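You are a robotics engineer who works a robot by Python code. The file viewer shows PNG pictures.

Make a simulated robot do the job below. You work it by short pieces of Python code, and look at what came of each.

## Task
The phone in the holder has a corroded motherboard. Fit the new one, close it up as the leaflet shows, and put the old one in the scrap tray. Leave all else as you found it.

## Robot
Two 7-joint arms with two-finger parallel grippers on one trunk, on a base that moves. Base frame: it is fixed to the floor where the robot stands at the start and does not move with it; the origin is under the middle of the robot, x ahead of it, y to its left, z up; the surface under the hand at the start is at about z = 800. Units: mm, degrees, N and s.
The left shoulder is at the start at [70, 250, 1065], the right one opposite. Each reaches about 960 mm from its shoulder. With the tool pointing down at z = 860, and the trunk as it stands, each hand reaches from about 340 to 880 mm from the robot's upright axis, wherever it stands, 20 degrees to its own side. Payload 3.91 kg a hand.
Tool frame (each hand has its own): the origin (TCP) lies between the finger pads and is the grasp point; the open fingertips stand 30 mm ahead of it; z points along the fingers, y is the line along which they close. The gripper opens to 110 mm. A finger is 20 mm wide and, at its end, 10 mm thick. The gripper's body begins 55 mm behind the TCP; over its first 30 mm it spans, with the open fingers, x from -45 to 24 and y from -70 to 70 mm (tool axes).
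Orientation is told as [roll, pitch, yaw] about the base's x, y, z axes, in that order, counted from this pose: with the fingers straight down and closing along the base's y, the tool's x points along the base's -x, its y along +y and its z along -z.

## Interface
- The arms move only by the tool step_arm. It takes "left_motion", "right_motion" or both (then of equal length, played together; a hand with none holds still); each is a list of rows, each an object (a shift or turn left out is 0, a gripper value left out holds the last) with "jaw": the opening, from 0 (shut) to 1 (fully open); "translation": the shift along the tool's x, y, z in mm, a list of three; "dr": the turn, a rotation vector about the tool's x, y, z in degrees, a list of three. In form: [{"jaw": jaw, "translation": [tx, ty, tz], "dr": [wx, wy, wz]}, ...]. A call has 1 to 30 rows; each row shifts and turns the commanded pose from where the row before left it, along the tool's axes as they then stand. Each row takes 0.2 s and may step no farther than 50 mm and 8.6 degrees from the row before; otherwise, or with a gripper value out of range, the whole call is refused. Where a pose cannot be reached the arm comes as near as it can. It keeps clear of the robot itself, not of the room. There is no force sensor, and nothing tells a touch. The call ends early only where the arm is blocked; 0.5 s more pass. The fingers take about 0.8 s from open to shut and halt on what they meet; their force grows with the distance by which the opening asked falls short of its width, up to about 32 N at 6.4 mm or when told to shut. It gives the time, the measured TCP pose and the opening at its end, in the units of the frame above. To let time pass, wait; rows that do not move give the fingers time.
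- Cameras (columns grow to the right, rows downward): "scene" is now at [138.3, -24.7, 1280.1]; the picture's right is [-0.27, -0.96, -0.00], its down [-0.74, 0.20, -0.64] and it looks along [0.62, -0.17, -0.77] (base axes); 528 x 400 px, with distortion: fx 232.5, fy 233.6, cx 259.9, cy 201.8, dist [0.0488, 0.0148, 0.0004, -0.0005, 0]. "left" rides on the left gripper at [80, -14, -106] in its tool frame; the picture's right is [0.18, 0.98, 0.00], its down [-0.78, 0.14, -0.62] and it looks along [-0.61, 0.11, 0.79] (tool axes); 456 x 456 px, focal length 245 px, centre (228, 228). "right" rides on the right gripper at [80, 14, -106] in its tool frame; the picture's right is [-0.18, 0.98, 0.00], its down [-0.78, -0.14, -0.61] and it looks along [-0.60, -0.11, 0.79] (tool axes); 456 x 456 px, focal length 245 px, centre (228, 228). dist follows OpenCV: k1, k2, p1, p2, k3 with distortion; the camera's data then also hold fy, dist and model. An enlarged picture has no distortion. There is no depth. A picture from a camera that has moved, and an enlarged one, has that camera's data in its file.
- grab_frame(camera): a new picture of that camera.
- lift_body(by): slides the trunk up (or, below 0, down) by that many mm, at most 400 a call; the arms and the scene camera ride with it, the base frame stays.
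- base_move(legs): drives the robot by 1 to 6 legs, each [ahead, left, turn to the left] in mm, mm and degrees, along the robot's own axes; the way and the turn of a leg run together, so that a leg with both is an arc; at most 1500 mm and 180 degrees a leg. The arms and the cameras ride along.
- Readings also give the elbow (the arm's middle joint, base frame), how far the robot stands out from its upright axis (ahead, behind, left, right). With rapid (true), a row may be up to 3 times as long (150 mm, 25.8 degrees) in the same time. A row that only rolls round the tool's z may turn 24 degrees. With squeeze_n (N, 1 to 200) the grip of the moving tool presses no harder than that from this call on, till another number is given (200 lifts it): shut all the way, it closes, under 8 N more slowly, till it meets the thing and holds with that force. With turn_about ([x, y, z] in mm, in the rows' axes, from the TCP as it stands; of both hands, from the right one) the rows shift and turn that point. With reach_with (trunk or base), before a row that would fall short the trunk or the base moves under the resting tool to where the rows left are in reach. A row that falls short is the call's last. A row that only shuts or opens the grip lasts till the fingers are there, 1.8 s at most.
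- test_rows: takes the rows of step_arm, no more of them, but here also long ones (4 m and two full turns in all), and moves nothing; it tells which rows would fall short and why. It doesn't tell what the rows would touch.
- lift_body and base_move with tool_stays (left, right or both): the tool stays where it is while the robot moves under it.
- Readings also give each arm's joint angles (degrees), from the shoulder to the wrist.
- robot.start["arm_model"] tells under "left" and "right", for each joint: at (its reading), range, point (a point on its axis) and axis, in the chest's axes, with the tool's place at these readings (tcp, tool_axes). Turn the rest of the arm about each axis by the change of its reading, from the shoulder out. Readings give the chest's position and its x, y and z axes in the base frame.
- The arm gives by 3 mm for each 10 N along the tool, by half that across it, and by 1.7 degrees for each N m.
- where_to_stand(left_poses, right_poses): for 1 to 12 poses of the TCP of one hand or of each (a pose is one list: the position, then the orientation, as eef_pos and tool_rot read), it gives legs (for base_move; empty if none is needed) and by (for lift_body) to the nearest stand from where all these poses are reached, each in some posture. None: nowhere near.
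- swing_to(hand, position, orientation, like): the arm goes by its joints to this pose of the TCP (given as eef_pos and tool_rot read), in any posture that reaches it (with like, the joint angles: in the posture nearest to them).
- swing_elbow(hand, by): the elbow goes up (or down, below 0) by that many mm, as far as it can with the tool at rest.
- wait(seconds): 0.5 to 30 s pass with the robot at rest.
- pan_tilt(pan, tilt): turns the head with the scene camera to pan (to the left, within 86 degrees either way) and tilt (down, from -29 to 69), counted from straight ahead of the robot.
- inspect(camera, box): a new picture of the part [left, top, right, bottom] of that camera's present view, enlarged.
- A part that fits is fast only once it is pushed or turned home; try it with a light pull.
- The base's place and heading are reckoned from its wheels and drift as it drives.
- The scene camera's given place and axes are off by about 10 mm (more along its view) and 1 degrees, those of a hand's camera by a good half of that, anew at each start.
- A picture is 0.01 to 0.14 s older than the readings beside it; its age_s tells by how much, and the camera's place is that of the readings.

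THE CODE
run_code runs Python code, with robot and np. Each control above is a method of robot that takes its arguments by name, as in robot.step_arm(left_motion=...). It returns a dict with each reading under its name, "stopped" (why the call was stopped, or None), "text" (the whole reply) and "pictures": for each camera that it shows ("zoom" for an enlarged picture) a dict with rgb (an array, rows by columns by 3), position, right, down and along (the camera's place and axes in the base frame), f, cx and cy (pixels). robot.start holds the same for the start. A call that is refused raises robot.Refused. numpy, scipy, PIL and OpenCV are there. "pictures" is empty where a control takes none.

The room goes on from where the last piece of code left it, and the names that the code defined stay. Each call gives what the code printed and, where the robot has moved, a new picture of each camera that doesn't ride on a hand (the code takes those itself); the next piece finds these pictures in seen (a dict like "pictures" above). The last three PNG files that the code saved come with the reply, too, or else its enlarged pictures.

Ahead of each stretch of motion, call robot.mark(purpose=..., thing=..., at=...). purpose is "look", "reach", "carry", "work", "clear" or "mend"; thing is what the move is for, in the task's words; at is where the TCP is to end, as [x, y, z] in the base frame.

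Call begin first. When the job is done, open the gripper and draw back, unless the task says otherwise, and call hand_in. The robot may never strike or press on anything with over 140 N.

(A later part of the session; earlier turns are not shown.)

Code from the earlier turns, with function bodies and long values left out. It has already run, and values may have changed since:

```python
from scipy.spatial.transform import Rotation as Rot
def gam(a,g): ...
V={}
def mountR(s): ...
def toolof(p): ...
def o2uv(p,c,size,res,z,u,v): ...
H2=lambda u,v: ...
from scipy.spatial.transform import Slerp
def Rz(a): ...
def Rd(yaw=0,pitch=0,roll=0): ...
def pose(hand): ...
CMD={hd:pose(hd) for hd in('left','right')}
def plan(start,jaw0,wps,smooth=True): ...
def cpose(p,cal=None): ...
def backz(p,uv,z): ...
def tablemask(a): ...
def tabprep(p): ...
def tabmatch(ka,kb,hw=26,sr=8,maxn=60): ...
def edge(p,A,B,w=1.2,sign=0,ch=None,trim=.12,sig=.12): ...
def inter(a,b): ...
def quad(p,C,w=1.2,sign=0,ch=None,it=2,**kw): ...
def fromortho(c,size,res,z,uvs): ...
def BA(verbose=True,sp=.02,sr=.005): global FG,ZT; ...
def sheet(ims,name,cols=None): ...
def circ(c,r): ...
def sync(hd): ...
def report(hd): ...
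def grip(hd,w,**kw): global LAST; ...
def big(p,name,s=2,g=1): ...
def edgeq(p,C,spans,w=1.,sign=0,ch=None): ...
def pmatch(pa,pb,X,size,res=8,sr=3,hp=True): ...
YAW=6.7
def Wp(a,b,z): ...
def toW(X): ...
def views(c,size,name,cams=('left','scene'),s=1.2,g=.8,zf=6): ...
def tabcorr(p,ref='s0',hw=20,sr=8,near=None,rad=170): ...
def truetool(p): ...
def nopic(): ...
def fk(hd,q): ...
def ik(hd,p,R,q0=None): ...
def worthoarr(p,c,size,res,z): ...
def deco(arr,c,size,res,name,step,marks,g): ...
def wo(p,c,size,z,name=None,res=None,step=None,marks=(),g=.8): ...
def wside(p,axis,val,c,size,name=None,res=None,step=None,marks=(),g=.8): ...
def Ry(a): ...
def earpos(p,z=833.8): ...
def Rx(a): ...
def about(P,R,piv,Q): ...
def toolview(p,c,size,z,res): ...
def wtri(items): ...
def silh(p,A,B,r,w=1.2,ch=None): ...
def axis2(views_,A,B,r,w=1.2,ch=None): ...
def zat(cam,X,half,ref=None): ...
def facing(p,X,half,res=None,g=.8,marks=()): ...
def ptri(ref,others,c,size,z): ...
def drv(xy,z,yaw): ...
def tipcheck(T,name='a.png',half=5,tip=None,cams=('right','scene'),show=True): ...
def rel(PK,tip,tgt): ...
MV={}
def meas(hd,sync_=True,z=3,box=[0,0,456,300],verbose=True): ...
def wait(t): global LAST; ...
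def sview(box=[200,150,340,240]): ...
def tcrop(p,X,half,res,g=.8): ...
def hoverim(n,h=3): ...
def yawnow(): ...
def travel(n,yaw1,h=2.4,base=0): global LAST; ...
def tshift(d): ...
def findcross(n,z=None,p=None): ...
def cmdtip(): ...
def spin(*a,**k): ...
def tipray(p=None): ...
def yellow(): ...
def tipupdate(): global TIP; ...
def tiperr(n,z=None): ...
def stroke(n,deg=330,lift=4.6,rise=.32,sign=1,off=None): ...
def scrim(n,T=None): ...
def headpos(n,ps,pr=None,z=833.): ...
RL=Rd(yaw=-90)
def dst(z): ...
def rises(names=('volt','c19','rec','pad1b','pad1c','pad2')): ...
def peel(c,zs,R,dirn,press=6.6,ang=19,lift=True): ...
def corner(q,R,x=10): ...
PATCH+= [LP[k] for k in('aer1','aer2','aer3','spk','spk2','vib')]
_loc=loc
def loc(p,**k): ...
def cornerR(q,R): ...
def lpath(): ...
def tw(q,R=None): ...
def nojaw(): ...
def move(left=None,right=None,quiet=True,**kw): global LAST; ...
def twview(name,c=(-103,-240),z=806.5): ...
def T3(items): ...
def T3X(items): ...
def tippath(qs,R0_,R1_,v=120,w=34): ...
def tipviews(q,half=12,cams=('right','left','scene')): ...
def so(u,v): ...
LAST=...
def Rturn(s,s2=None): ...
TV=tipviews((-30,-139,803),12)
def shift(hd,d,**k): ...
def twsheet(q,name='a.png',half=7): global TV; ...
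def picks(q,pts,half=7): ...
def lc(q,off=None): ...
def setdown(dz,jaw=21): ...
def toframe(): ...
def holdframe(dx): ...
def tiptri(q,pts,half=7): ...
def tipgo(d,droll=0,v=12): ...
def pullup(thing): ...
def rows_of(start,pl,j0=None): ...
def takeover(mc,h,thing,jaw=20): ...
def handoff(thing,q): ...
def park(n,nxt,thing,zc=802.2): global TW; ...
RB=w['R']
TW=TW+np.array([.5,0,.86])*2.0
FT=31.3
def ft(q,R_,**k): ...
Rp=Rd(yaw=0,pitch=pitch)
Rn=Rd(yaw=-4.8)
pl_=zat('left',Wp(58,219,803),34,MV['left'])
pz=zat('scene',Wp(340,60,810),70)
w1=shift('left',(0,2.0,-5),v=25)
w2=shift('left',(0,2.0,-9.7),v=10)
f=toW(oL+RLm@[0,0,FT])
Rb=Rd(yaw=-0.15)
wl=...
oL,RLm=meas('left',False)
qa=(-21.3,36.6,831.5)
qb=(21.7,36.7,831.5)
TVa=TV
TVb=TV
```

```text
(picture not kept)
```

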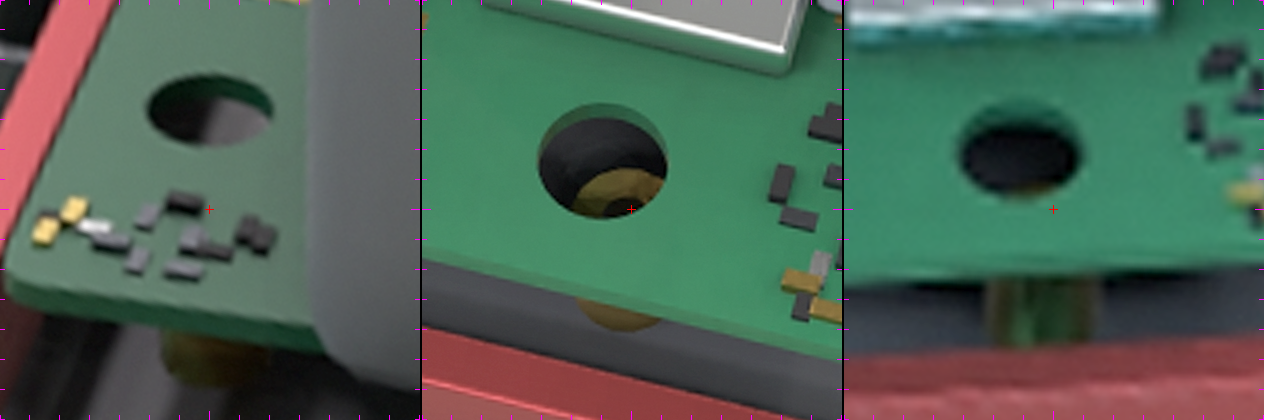

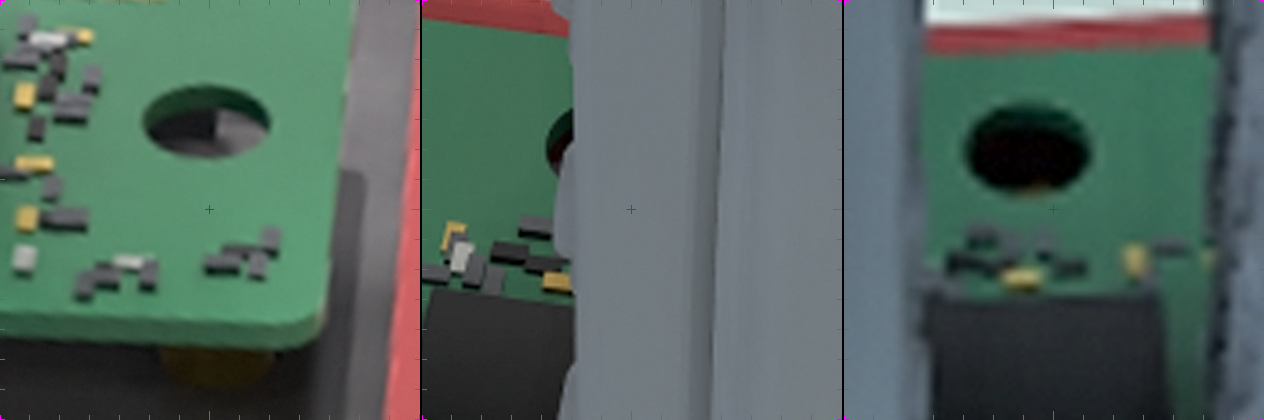

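```python
TV=TVa;print(picks(qa,dict(right=(210,110.5),left=(181,161),scene=(176,148))))
TV=TVb;print(picks(qb,dict(right=(207,121.5),scene=(184,146))))
w=shift('left',(.45,-.6,-2.2),v=6)
move(left=[w])
oL,RLm=meas('left',False);print(toW(oL+RLm@[0,0,FT]))
o,R=meas('right',False,box=[0,100,456,300]);ps=sview([200,140,340,240])
nopic();qa=(-21.3,36.6,830.5);qb=(21.7,36.7,830.5)
twsheet(qa,'a.png');TVa=TV;twsheet(qb,'b.png');TVb=TV
```

```text
(array([-21.45,  37.6 , 834.87]), array([0.09, 0.08, 0.15]))
(array([ 21.63,  37.5 , 834.62]), array([0.1, 0.1]))
meas left [ -4.14  36.65 864.03] err [-0.29 -2.55  1.53] [0.27 0.03 0.01]
[ -4.15  36.8  832.73]
meas right [ 57.81 -90.96 949.21] err [ 0.06 -1.88 -0.59] [-0.34  0.02  0.04]
at 567 s; pictures: scene, z.png, a.png, b.png
```

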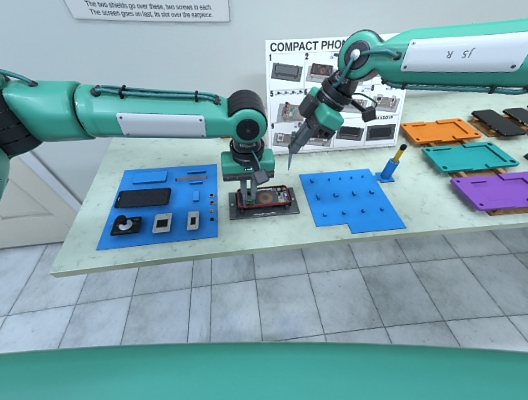

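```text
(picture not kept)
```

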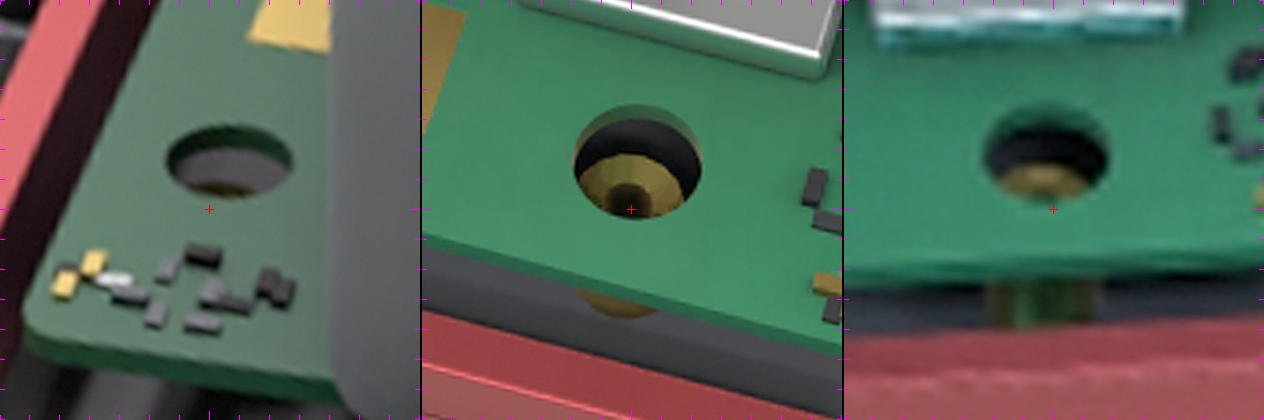

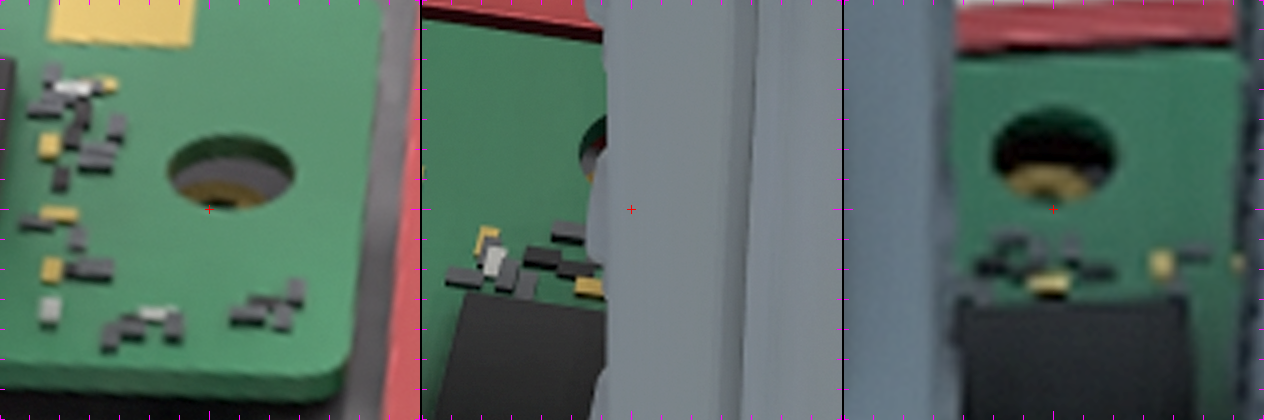

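```python
def bview():
    global TVa,TVb,oL,RLm
    oL,RLm=meas('left',False);print(toW(oL+RLm@[0,0,FT]),LAST['left_width'])
    meas('right',False,box=[0,100,456,300],verbose=False);sview([200,140,340,240])
    nopic();twsheet(qa,'a.png');TVa=TV;twsheet(qb,'b.png');TVb=TV
move(left=[shift('left',(-.35,.1,-.9),t=.2)]);bview()
```

```text
meas left [ -5.04  37.25 863.03] err [-0.84 -2.05  1.43] [ 0.21  0.06 -0.01]
[ -5.07  37.37 831.73] 9.6
at 567 s; pictures: scene, z.png, a.png, b.png
```

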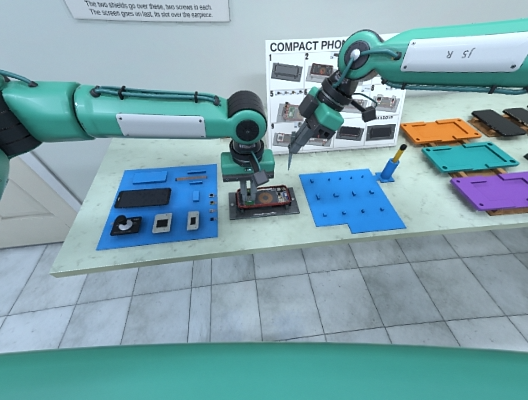

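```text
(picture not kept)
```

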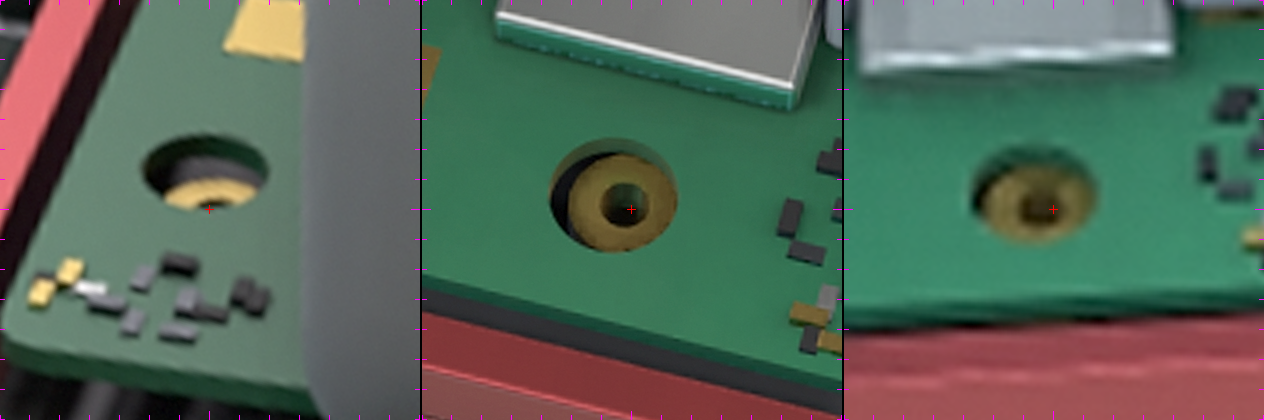

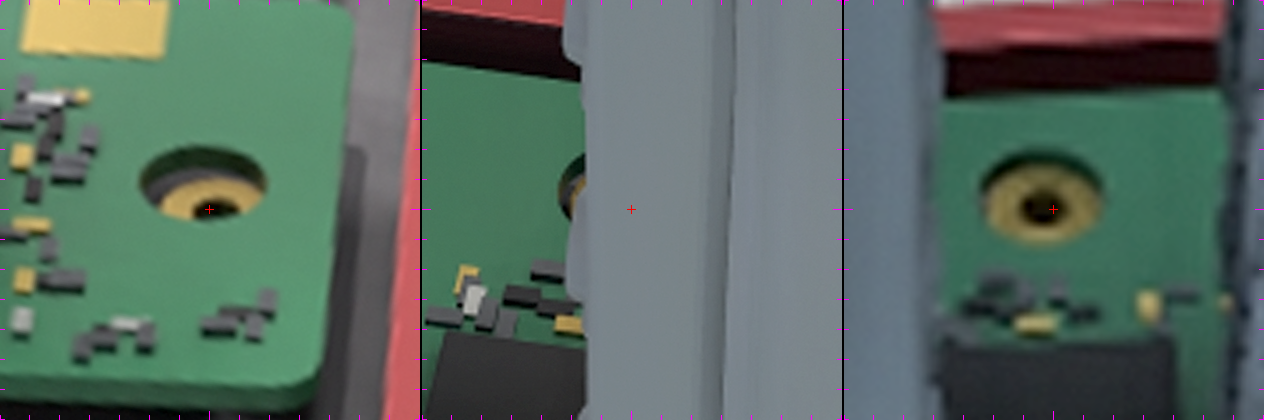

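```python
move(left=[shift('left',(.13,-.04,-1.1),t=.4)]);bview()
```

```text
meas left [ -4.98  37.28 861.62] err [-0.91 -1.98  1.12] [0.21 0.12 0.04]
[ -5.05  37.39 830.32] 9.6
at 568 s; pictures: scene, z.png, a.png, b.png
```

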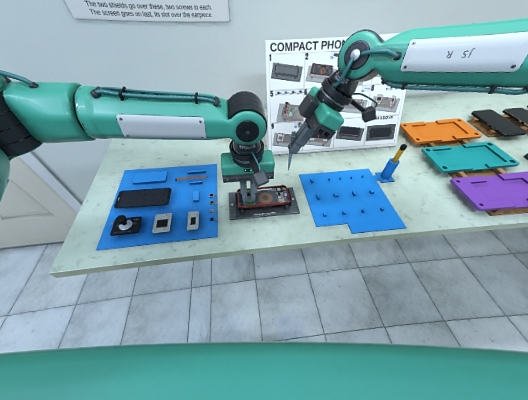

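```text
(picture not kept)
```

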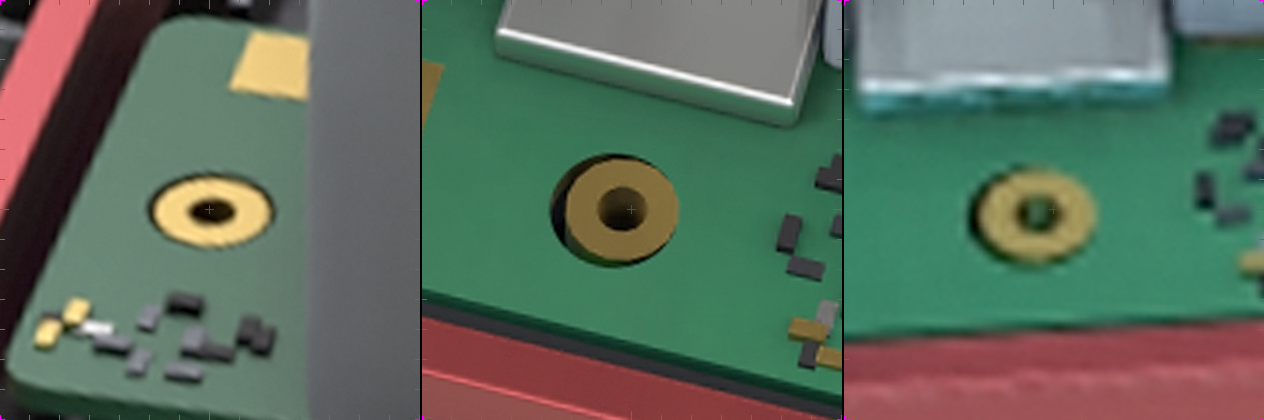

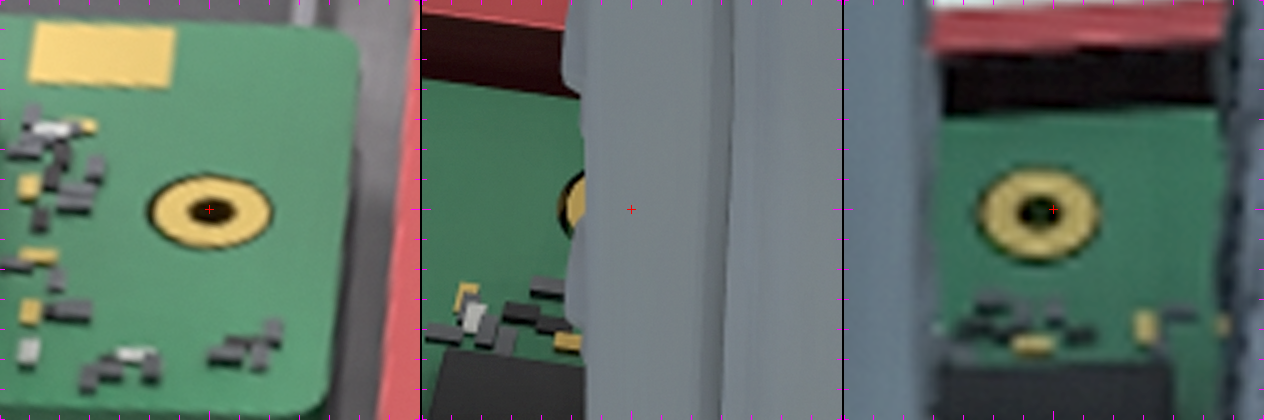

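```python
w=shift('left',(0,-.05,-3.7),v=6)
robot.mark(purpose='carry',thing='new motherboard',at=w['p'].tolist())
move(left=[w])
oL,RLm=meas('left',False);print(toW(oL+RLm@[0,0,FT]),LAST['left_width'])
robot.mark(purpose='clear',thing='new motherboard',at=w['p'].tolist())
grip('left',16)
qa=(-21.3,36.6,828);qb=(21.7,36.7,828);bview()
```

```text
meas left [ -4.31  37.31 858.07] err [-0.24 -1.9   1.27] [0.04 0.1  0.  ]
[ -4.37  37.33 826.77] 9.6
left at [ 513.63 -191.15  856.17] rpy [ 0.05 -0.16  6.63] err [-1.05 -1.92 -0.63] [ 0.06 -0.15  0.08] | read-cam [ 0.42 -0.49  2.37] w 15.8 q [92, 21, -95, 105, 90, -85, 90]
meas left [ -4.28  37.7  857.94] err [-0.21 -1.51  1.14] [ 0.02 -0.17  0.07]
[ -4.19  37.71 826.64] 15.8
at 570 s; pictures: scene, z.png, a.png, b.png
```

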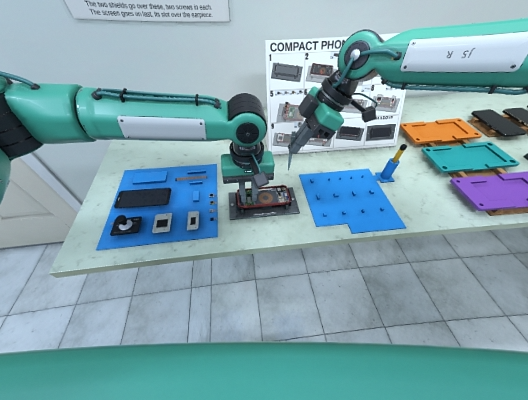

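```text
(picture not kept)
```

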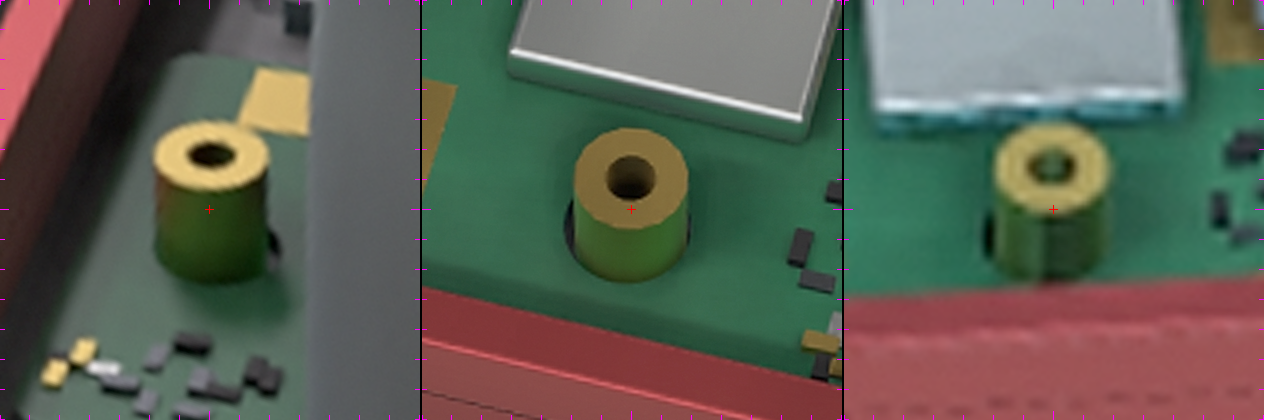

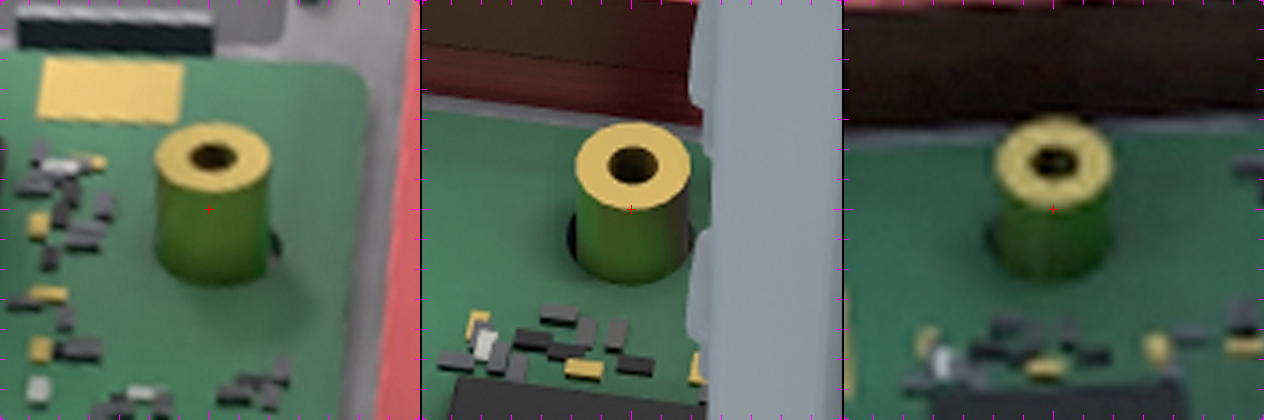

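```python
wo(V['s_newb'],(0,131),(104,36),804.9,'a.png',res=9)
sheet([wo(V['r_empty'],(0,56),(56,20),826.8,res=16),wo(V['s_empty'],(0,56),(56,20),826.8,res=16),wo(V['l_nomod'],(0,56),(56,20),826.8,res=16),wo(V['l_mod'],(0,56),(56,20),828.6,res=16)],'b.png')
```

```text
at 570 s; pictures: a.png, b.png
```

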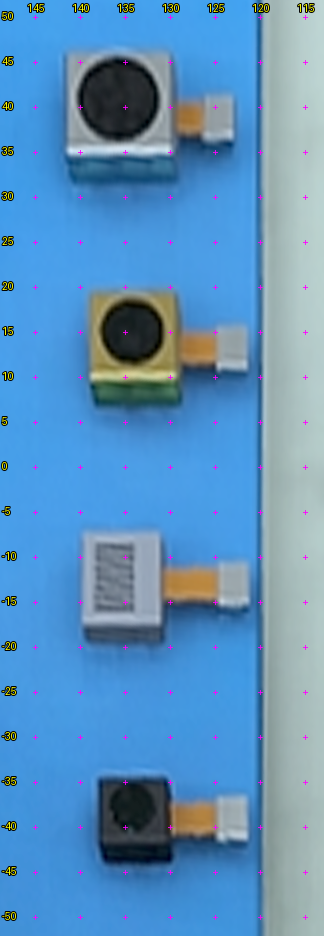

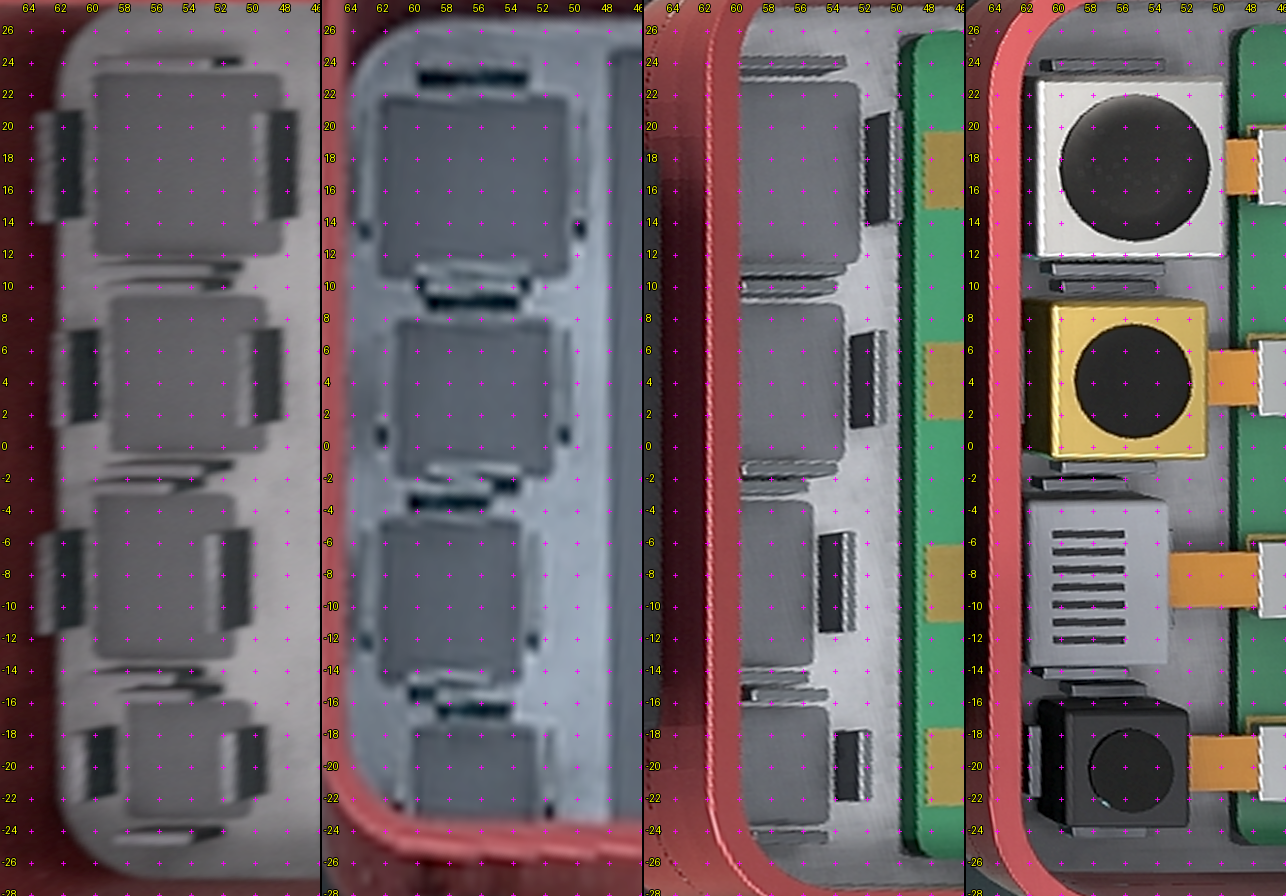

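```python
MODS={1:dict(p=(40.5,135.6),h=3.5,w=11.2,l=11.3,s=(17.65,56.3),nm='big camera module'),2:dict(p=(14.7,134.0),h=3.3,w=9.5,l=9.5,s=(4.3,56.3),nm='second camera module'),3:dict(p=(-12.4,135.3),h=3.0,w=10.1,l=8.55,s=(-8.45,57.8),nm='earpiece module'),4:dict(p=(-38.4,134.2),h=3.3,w=7.2,l=7.5,s=(-20.0,56.3),nm='small black module')}
sl=Slerp([0,1],Rot.from_matrix(np.array([Rb,RL])))
m=MODS[3];g=(m['p'][0],m['p'][1]-5.6)
wl=[shift('left',(0,0,14),v=45),ft((-7,65,850),sl(.3).as_matrix(),w=40),ft((-11,120,840),sl(.85).as_matrix(),w=40),ft((g[0],g[1]+1.5,828),RL,w=40),ft((g[0],g[1]+1.5,810),RL,v=50)]
offR=np.array([0.3,0.6,0.8])@Rz(YAW).T
wr=[dict(p=CMD['right'][0],t=1.4),dict(p=tw((2,30,850),RB)['p']+offR,R=RB,v=120),dict(p=tw((-2,37,843),RB)['p']+offR,v=60),dict(p=tw((-2,37,832.5),RB)['p']+offR,v=30)]
robot.mark(purpose='reach',thing='earpiece module',at=wl[-1]['p'].tolist())
move(left=wl,right=wr)
oL,RLm=meas('left',False);print(toW(oL+RLm@[0,0,FT]),LAST['left_width'],LAST['left_joint angles'])
o,R=meas('right',False);print(toW(o+R@TW),LAST['right_width']);ps=sview([170,140,340,240])
pl_=zat('left',Wp(*m['p'],804),20,MV['left'])
nopic();tq=np.array([-2,37,831.]);twsheet(tq);wo(pl_,(m['p'][0],m['p'][1]-3),(34,34),804.6,'b.png',res=20)
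```

```text
meas left [-12.16 129.67 841.85] err [ 0.24 -1.53  0.55] [-0.12 -0.23  0.17]
[-12.04 129.6  810.55] 15.8 [89.9, 34.9, -95.9, 115.0, 87.0, -84.5, -2.7]
meas right [ -1.69  20.06 923.79] err [ 0.26 -0.46 -1.31] [-0.36  0.06  0.04]
[ -1.55  36.57 831.88] 1.7
at 574 s; pictures: scene, z.png, a.png, b.png
```

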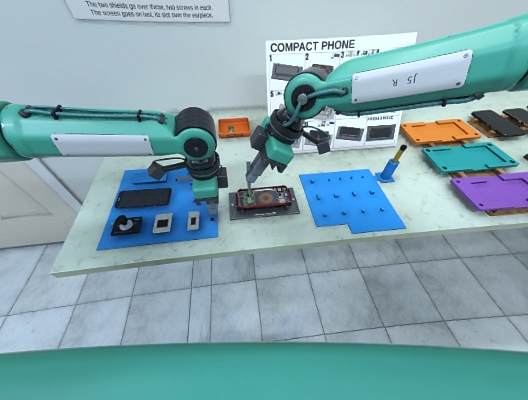

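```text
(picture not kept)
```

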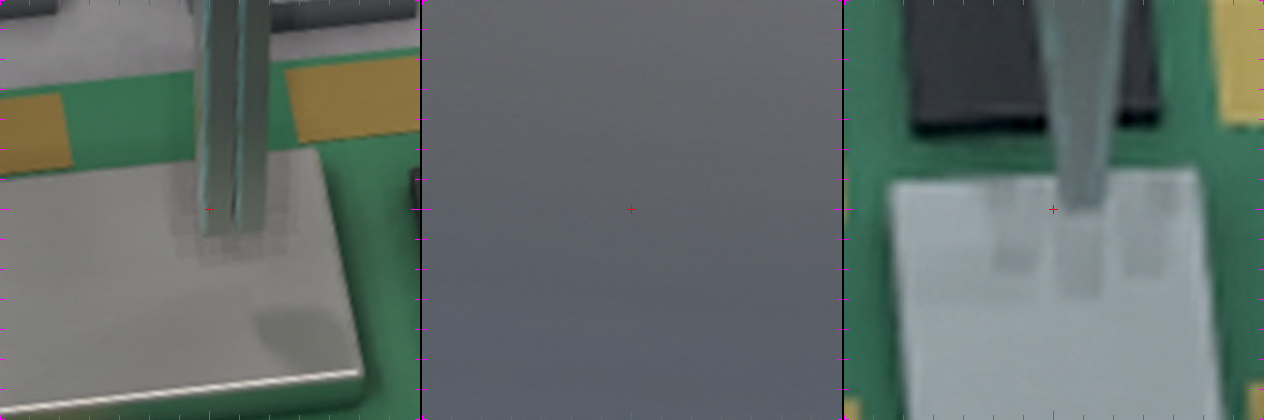

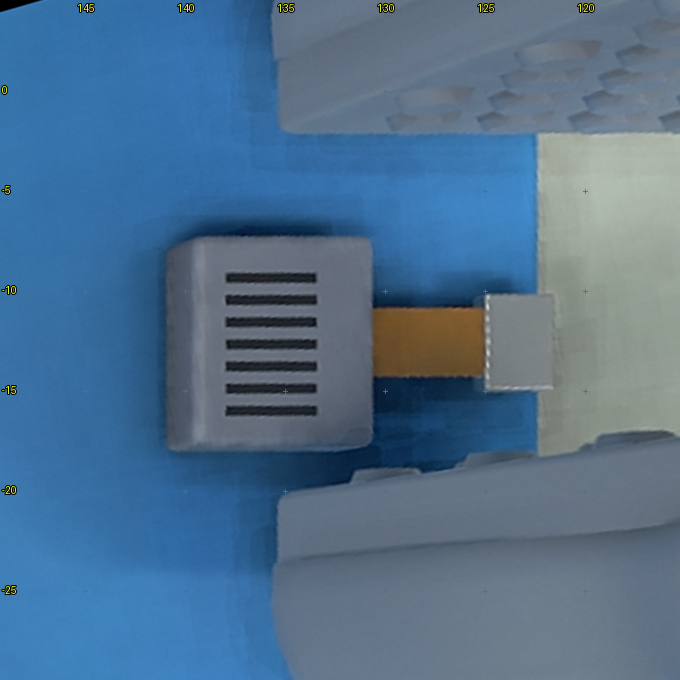

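```python
t_,r_=tiptri(tq,dict(right=(233,233),scene=(238,213)));print(t_,r_)
TW=R.T@(Wp(*t_)-o);print(TW)
dz=828.05-1.8-t_[2]
wr=[shift('right',(0,.6,dz),v=8),dict(t=.2)]
wl=[shift('left',(-.45,0,-3),v=20),shift('left',(-.45,0,-6.6),v=10)]
robot.mark(purpose='work',thing='new motherboard',at=wr[0]['p'].tolist())
move(left=wl,right=wr)
o,R=meas('right',False);print(toW(o+R@TW),LAST['right_width'])
oL,RLm=meas('left',False);print(toW(oL+RLm@[0,0,FT]));ps=sview([170,140,340,240])
nopic();qa=(-21.3,36.6,828);qb=(21.7,36.7,828)
ims=[facing(zat(c,Wp(*q),9,MV[c]),Wp(*q),6,res=30)[0] for q in (qa,qb,(-2,37,828.5)) for c in ('right','scene')];sheet(ims,'a.png',4)
twsheet((-12.6,133,804),'b.png',half=12)
```

```text
[ -1.46  36.11 831.35] [0.06, 0.06]
[30.55 -0.04 88.71]
meas right [ -1.47  20.35 920.03] err [ 0.48 -0.77  0.02] [-0.29  0.01  0.02]
[ -1.15  36.51 827.6 ] 1.7
meas left [-13.12 129.98 835.73] err [-0.27 -1.22  1.03] [-0.16 -0.23  0.19]
[-12.99 129.89 804.44]
at 575 s; pictures: scene, z.png, a.png, b.png
```

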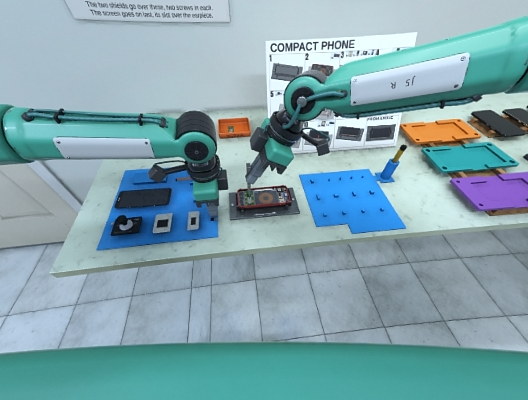

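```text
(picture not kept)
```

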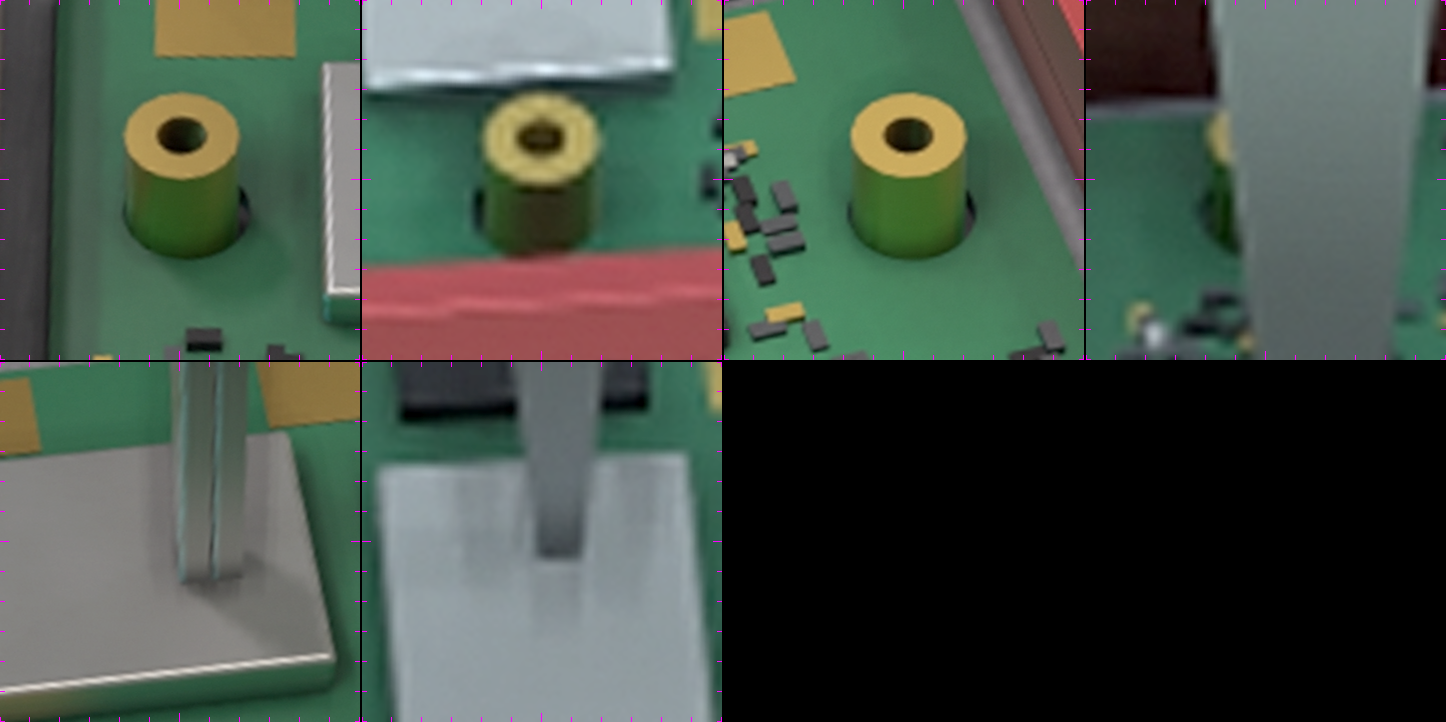

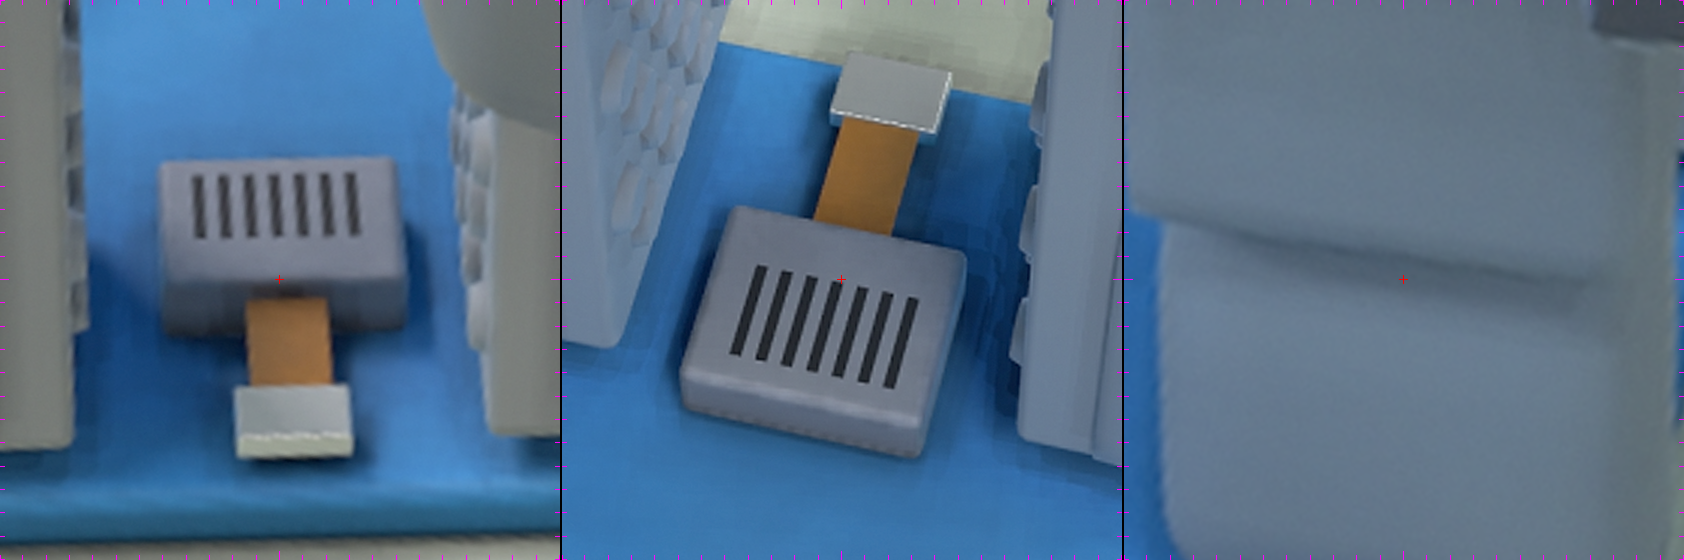

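```python
q=(-12.6,133,804)
for r_,l_ in [((165,163),(360,424)),((393,160),(123,371)),((166,279),(401,256))]: print(picks(q,dict(right=r_,left=l_),12))
print('finger',picks(q,dict(right=(72,446),left=(460,436)),12))
move(left=[shift('left',(.2,0,-.55),t=.2)],right=[shift('right',(0,0,-1.4),t=.4)])
o,R=meas('right',False);print(toW(o+R@TW),LAST['right_width'])
robot.mark(purpose='reach',thing='earpiece module',at=CMD['left'][0].tolist())
grip('left',0,squeeze_n=6)
oL,RLm=meas('left',False);print(toW(oL+RLm@[0,0,FT]));ps=sview([170,140,340,240])
nopic()
ims=[facing(zat(c,Wp(*q),9,MV[c]),Wp(*q),6,res=30)[0] for q in (qa,qb,(-2,37,828.5)) for c in ('right','scene')];sheet(ims,'a.png',4)
twsheet((-12.6,133,804),'b.png',half=12)
```

```text
(array([-17.54, 139.8 , 805.31]), array([0.2, 0.2]))
(array([ -7.47, 139.71, 805.28]), array([0.06, 0.06]))
(array([-17.51, 131.42, 805.36]), array([0.03, 0.03]))
finger (array([-21.34, 133.48, 794.77]), array([0.32, 0.32]))
meas right [ -1.34  20.32 919.98] err [ 0.61 -0.8   1.38] [-0.24  0.01  0.04]
[ -1.02  36.56 827.58] 1.7
left at [ 493.41 -101.92  835.21] rpy [  0.16  -0.16 -83.18] err [-2.02 -3.05  1.06] [-0.14 -0.18  0.12] | read-cam [ 0.95 -0.22 -0.57] w 9.5 q [89, 35, -96, 115, 86, -84, -3]
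meas left [-13.38 129.77 835.34] err [-0.73 -1.43  1.19] [-0.13 -0.14  0.2 ]
[-13.3  129.69 804.04]
at 577 s; pictures: scene, z.png, a.png, b.png
```

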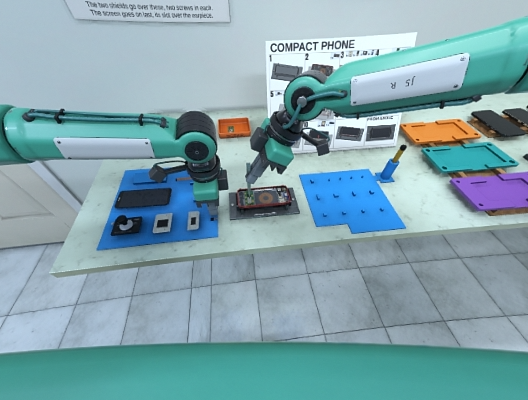

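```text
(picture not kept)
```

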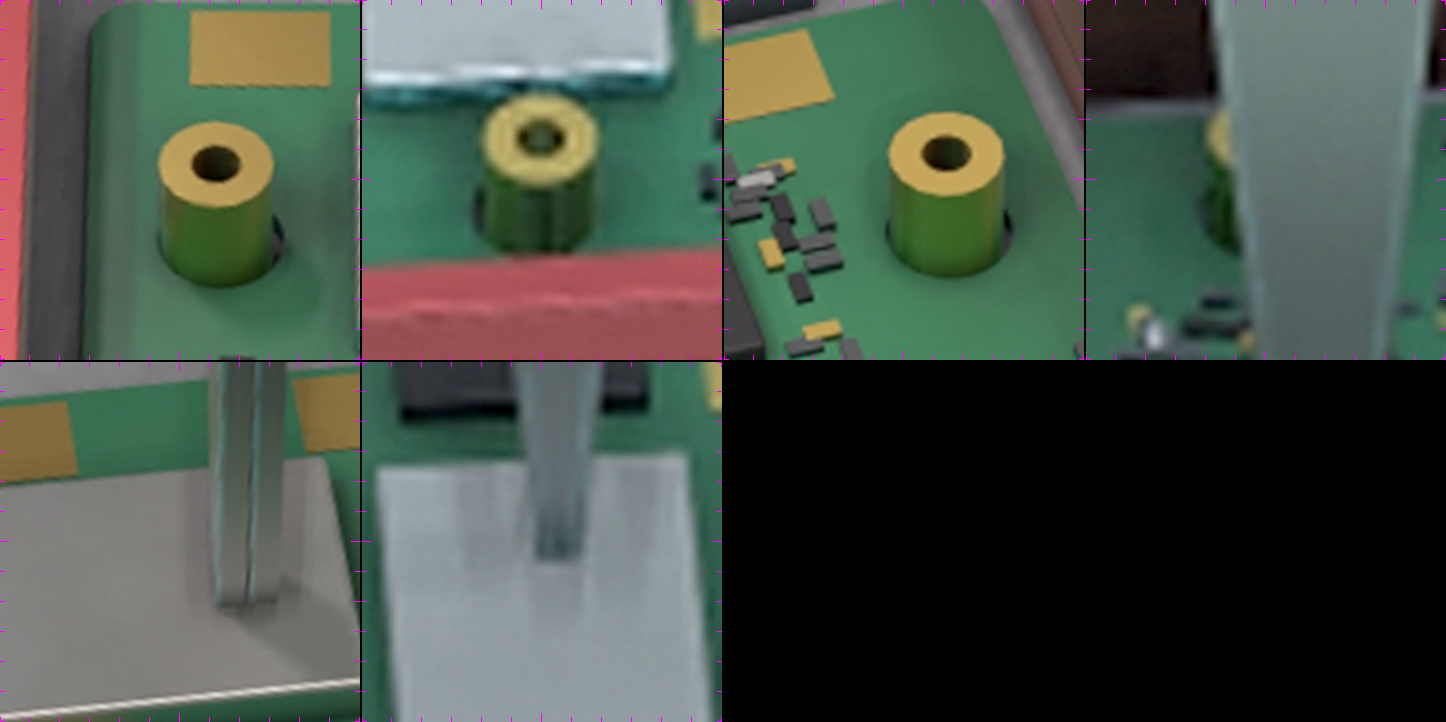

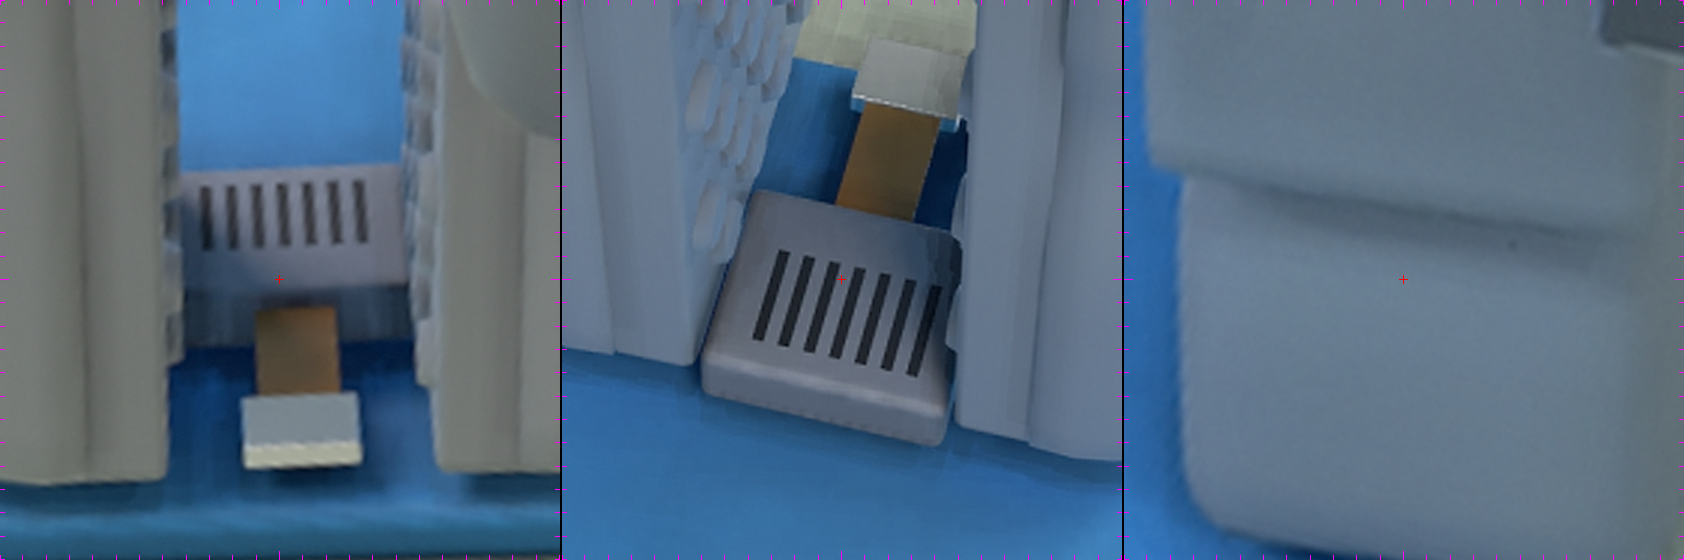

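```python
def carrymod(n,dy,zf,eoff=(.6,2.0,-1.2),rdelay=1.0,first_r=()):
    m=MODS[n];x,y=m['s'];g=np.array([x,y-dy,zf])+eoff;c0=toW(CMD['left'][0]+RL@[0,0,FT])
    wl=[shift('left',(0,0,14),v=35),ft((c0[0]*.8+g[0]*.2,c0[1]-14,843),RL,v=70),ft((g[0],g[1]+12,848),RL,v=90),ft((g[0],g[1],842),RL,v=50),ft(g,RL,v=20)]
    wr=list(first_r)+[dict(**tw((x-14,-35,852),RB),v=130)]
    robot.mark(purpose='carry',thing=m['nm'],at=wl[-1]['p'].tolist())
    move(left=wl,right=wr)
def mview(q,half=10,name='a.png'):
    global oL,RLm,o,R
    oL,RLm=meas('left',False,verbose=False);o,R=meas('right',False,box=[0,40,456,300],verbose=False);sview([200,140,340,240])
    print('L tips',toW(oL+RLm@[0,0,FT]),LAST['left_width'],'err',toW(oL)-toW(CMD['left'][0]),'R tip',toW(o+R@TW))
    nopic();twsheet(q,name,half=half)
carrymod(3,5.9,831.3,first_r=[shift('right',(0,0,12),v=40),dict(**tw((-6,20,852),RB),v=90)])
tq=np.array([-8.45,55,829.]);mview(tq)
```

```text
L tips [ -7.8   51.42 830.88] 9.5 err [-0.01 -2.46  0.78] R tip [-22.43 -36.43 850.52]
at 580 s; pictures: scene, z.png, a.png
```

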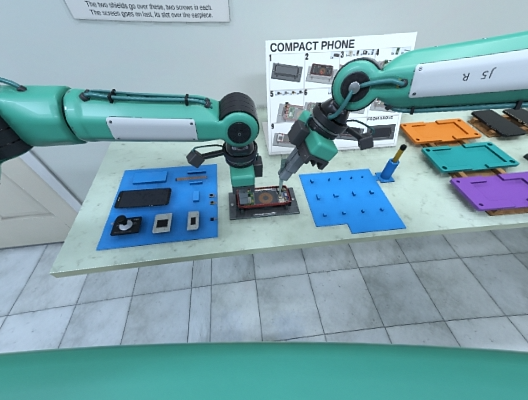

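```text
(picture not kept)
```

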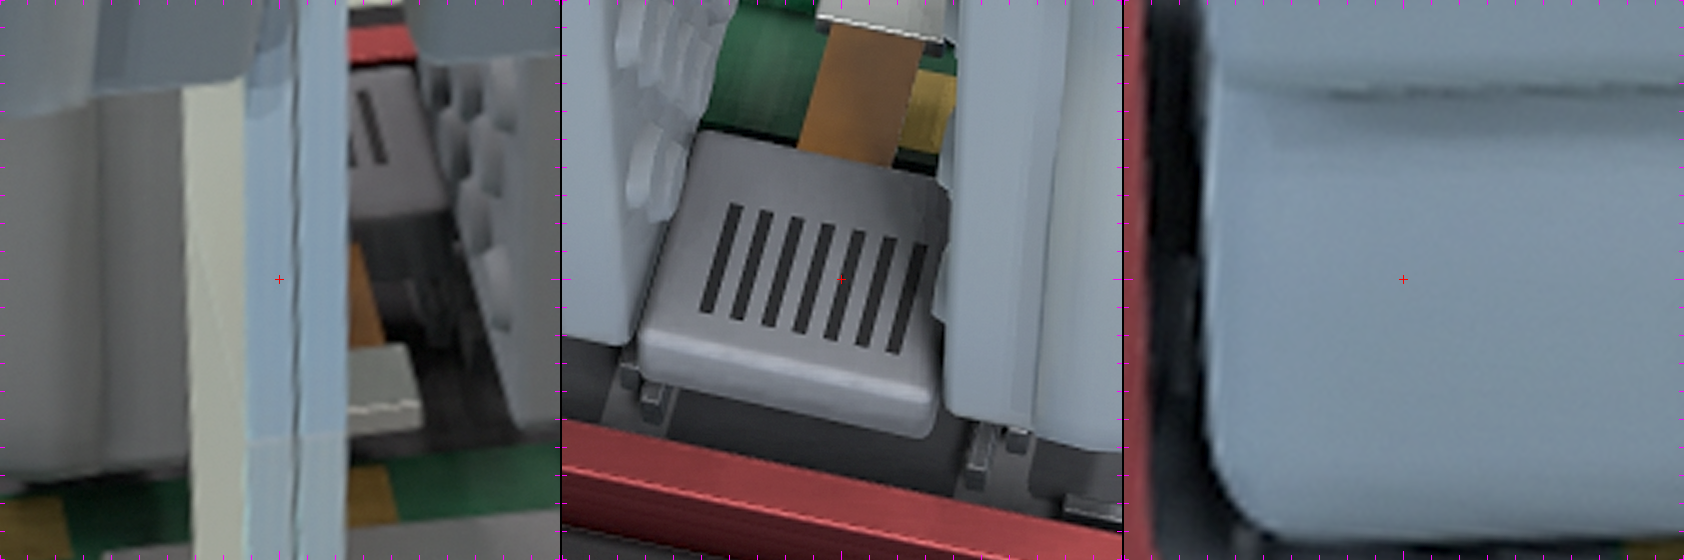

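```python
print(picks(tq,dict(right=(446,211),left=(140,132)),10),picks(tq,dict(right=(412,70),left=(80,335)),10))
zt=toW(oL+RLm@[0,0,FT])[2]+1.27
a=wo(TV['left'],(-8.45,57),(18,18),zt,res=36);b=wo(TV['left'],(-8.45,57),(18,18),826.8,res=36);c=wo(V['l_pockets'],(-12,57),(18,18),826.8,res=36)
sheet([a,b,c],'a.png')
```

```text
(array([ -2.85,  52.66, 833.17]), array([0.02, 0.02])) (array([ -2.78,  61.18, 833.18]), array([0.09, 0.09]))
at 580 s; pictures: a.png
```

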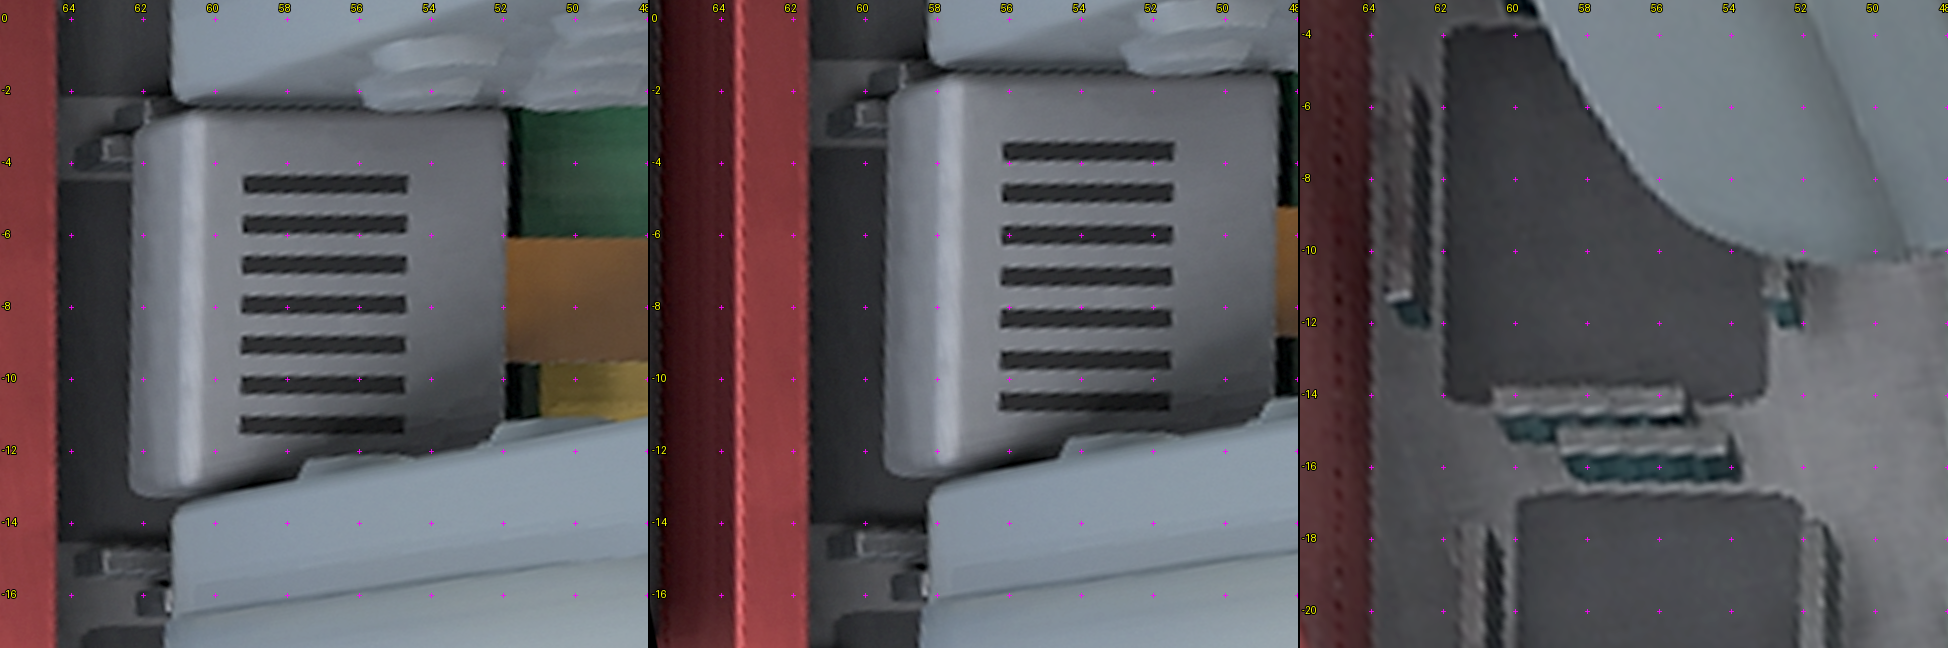

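```python
for c in ('left','right'): loc(MV[c],verbose=True); _loc(MV[c],verbose=True)
print([(k,toW(X).round(1),sz) for k,X,sz in PATCH])
pl_=zat('left',Wp(0,45,827),45,MV['left']);pr=zat('right',Wp(0,30,827),50,MV['right'])
sheet([wo(pl_,(0,35),(66,70),826.3,res=11),wo(pr,(0,35),(66,70),826.3,res=11)],'a.png')
```

```text
loc left [-0.05  0.35  1.18 -0.02 -0.03 -0.01] sd [0.1  0.11 0.1 ] n 111 2 rms 0.42
loc left [-0.05  0.35  1.18 -0.02 -0.03 -0.01] sd [0.1  0.11 0.1 ] n 111 2 rms 0.42
loc right [ 0.1  -1.76  0.71  0.05  0.05  0.02] sd [0.05 0.04 0.06] n 243 8 rms 0.66
loc right [ 0.1  -1.76  0.71  0.05  0.05  0.02] sd [0.05 0.04 0.06] n 243 8 rms 0.66
[('l3', array([-38.7,  18.9, 805.5]), (9, 20)), ('l3', array([-38.7, -18.6, 805.5]), (9, 20)), ('r_bat', array([ 23.7,  17. , 828. ]), (4, 6)), ('r_bat', array([ 23.7, -11.8, 828.3]), (4, 6)), ('r_bat', array([ 23.7, -29.6, 828.1]), (4.4, 7)), ('r_bat', array([ 19. , -45.3, 829.4]), (11, 11)), ('r_bat', array([ 19. , -53.3, 829.4]), (10, 5)), ('r_bat', array([  2. , -43.2, 828.7]), (14, 8))]
at 580 s; pictures: a.png
```

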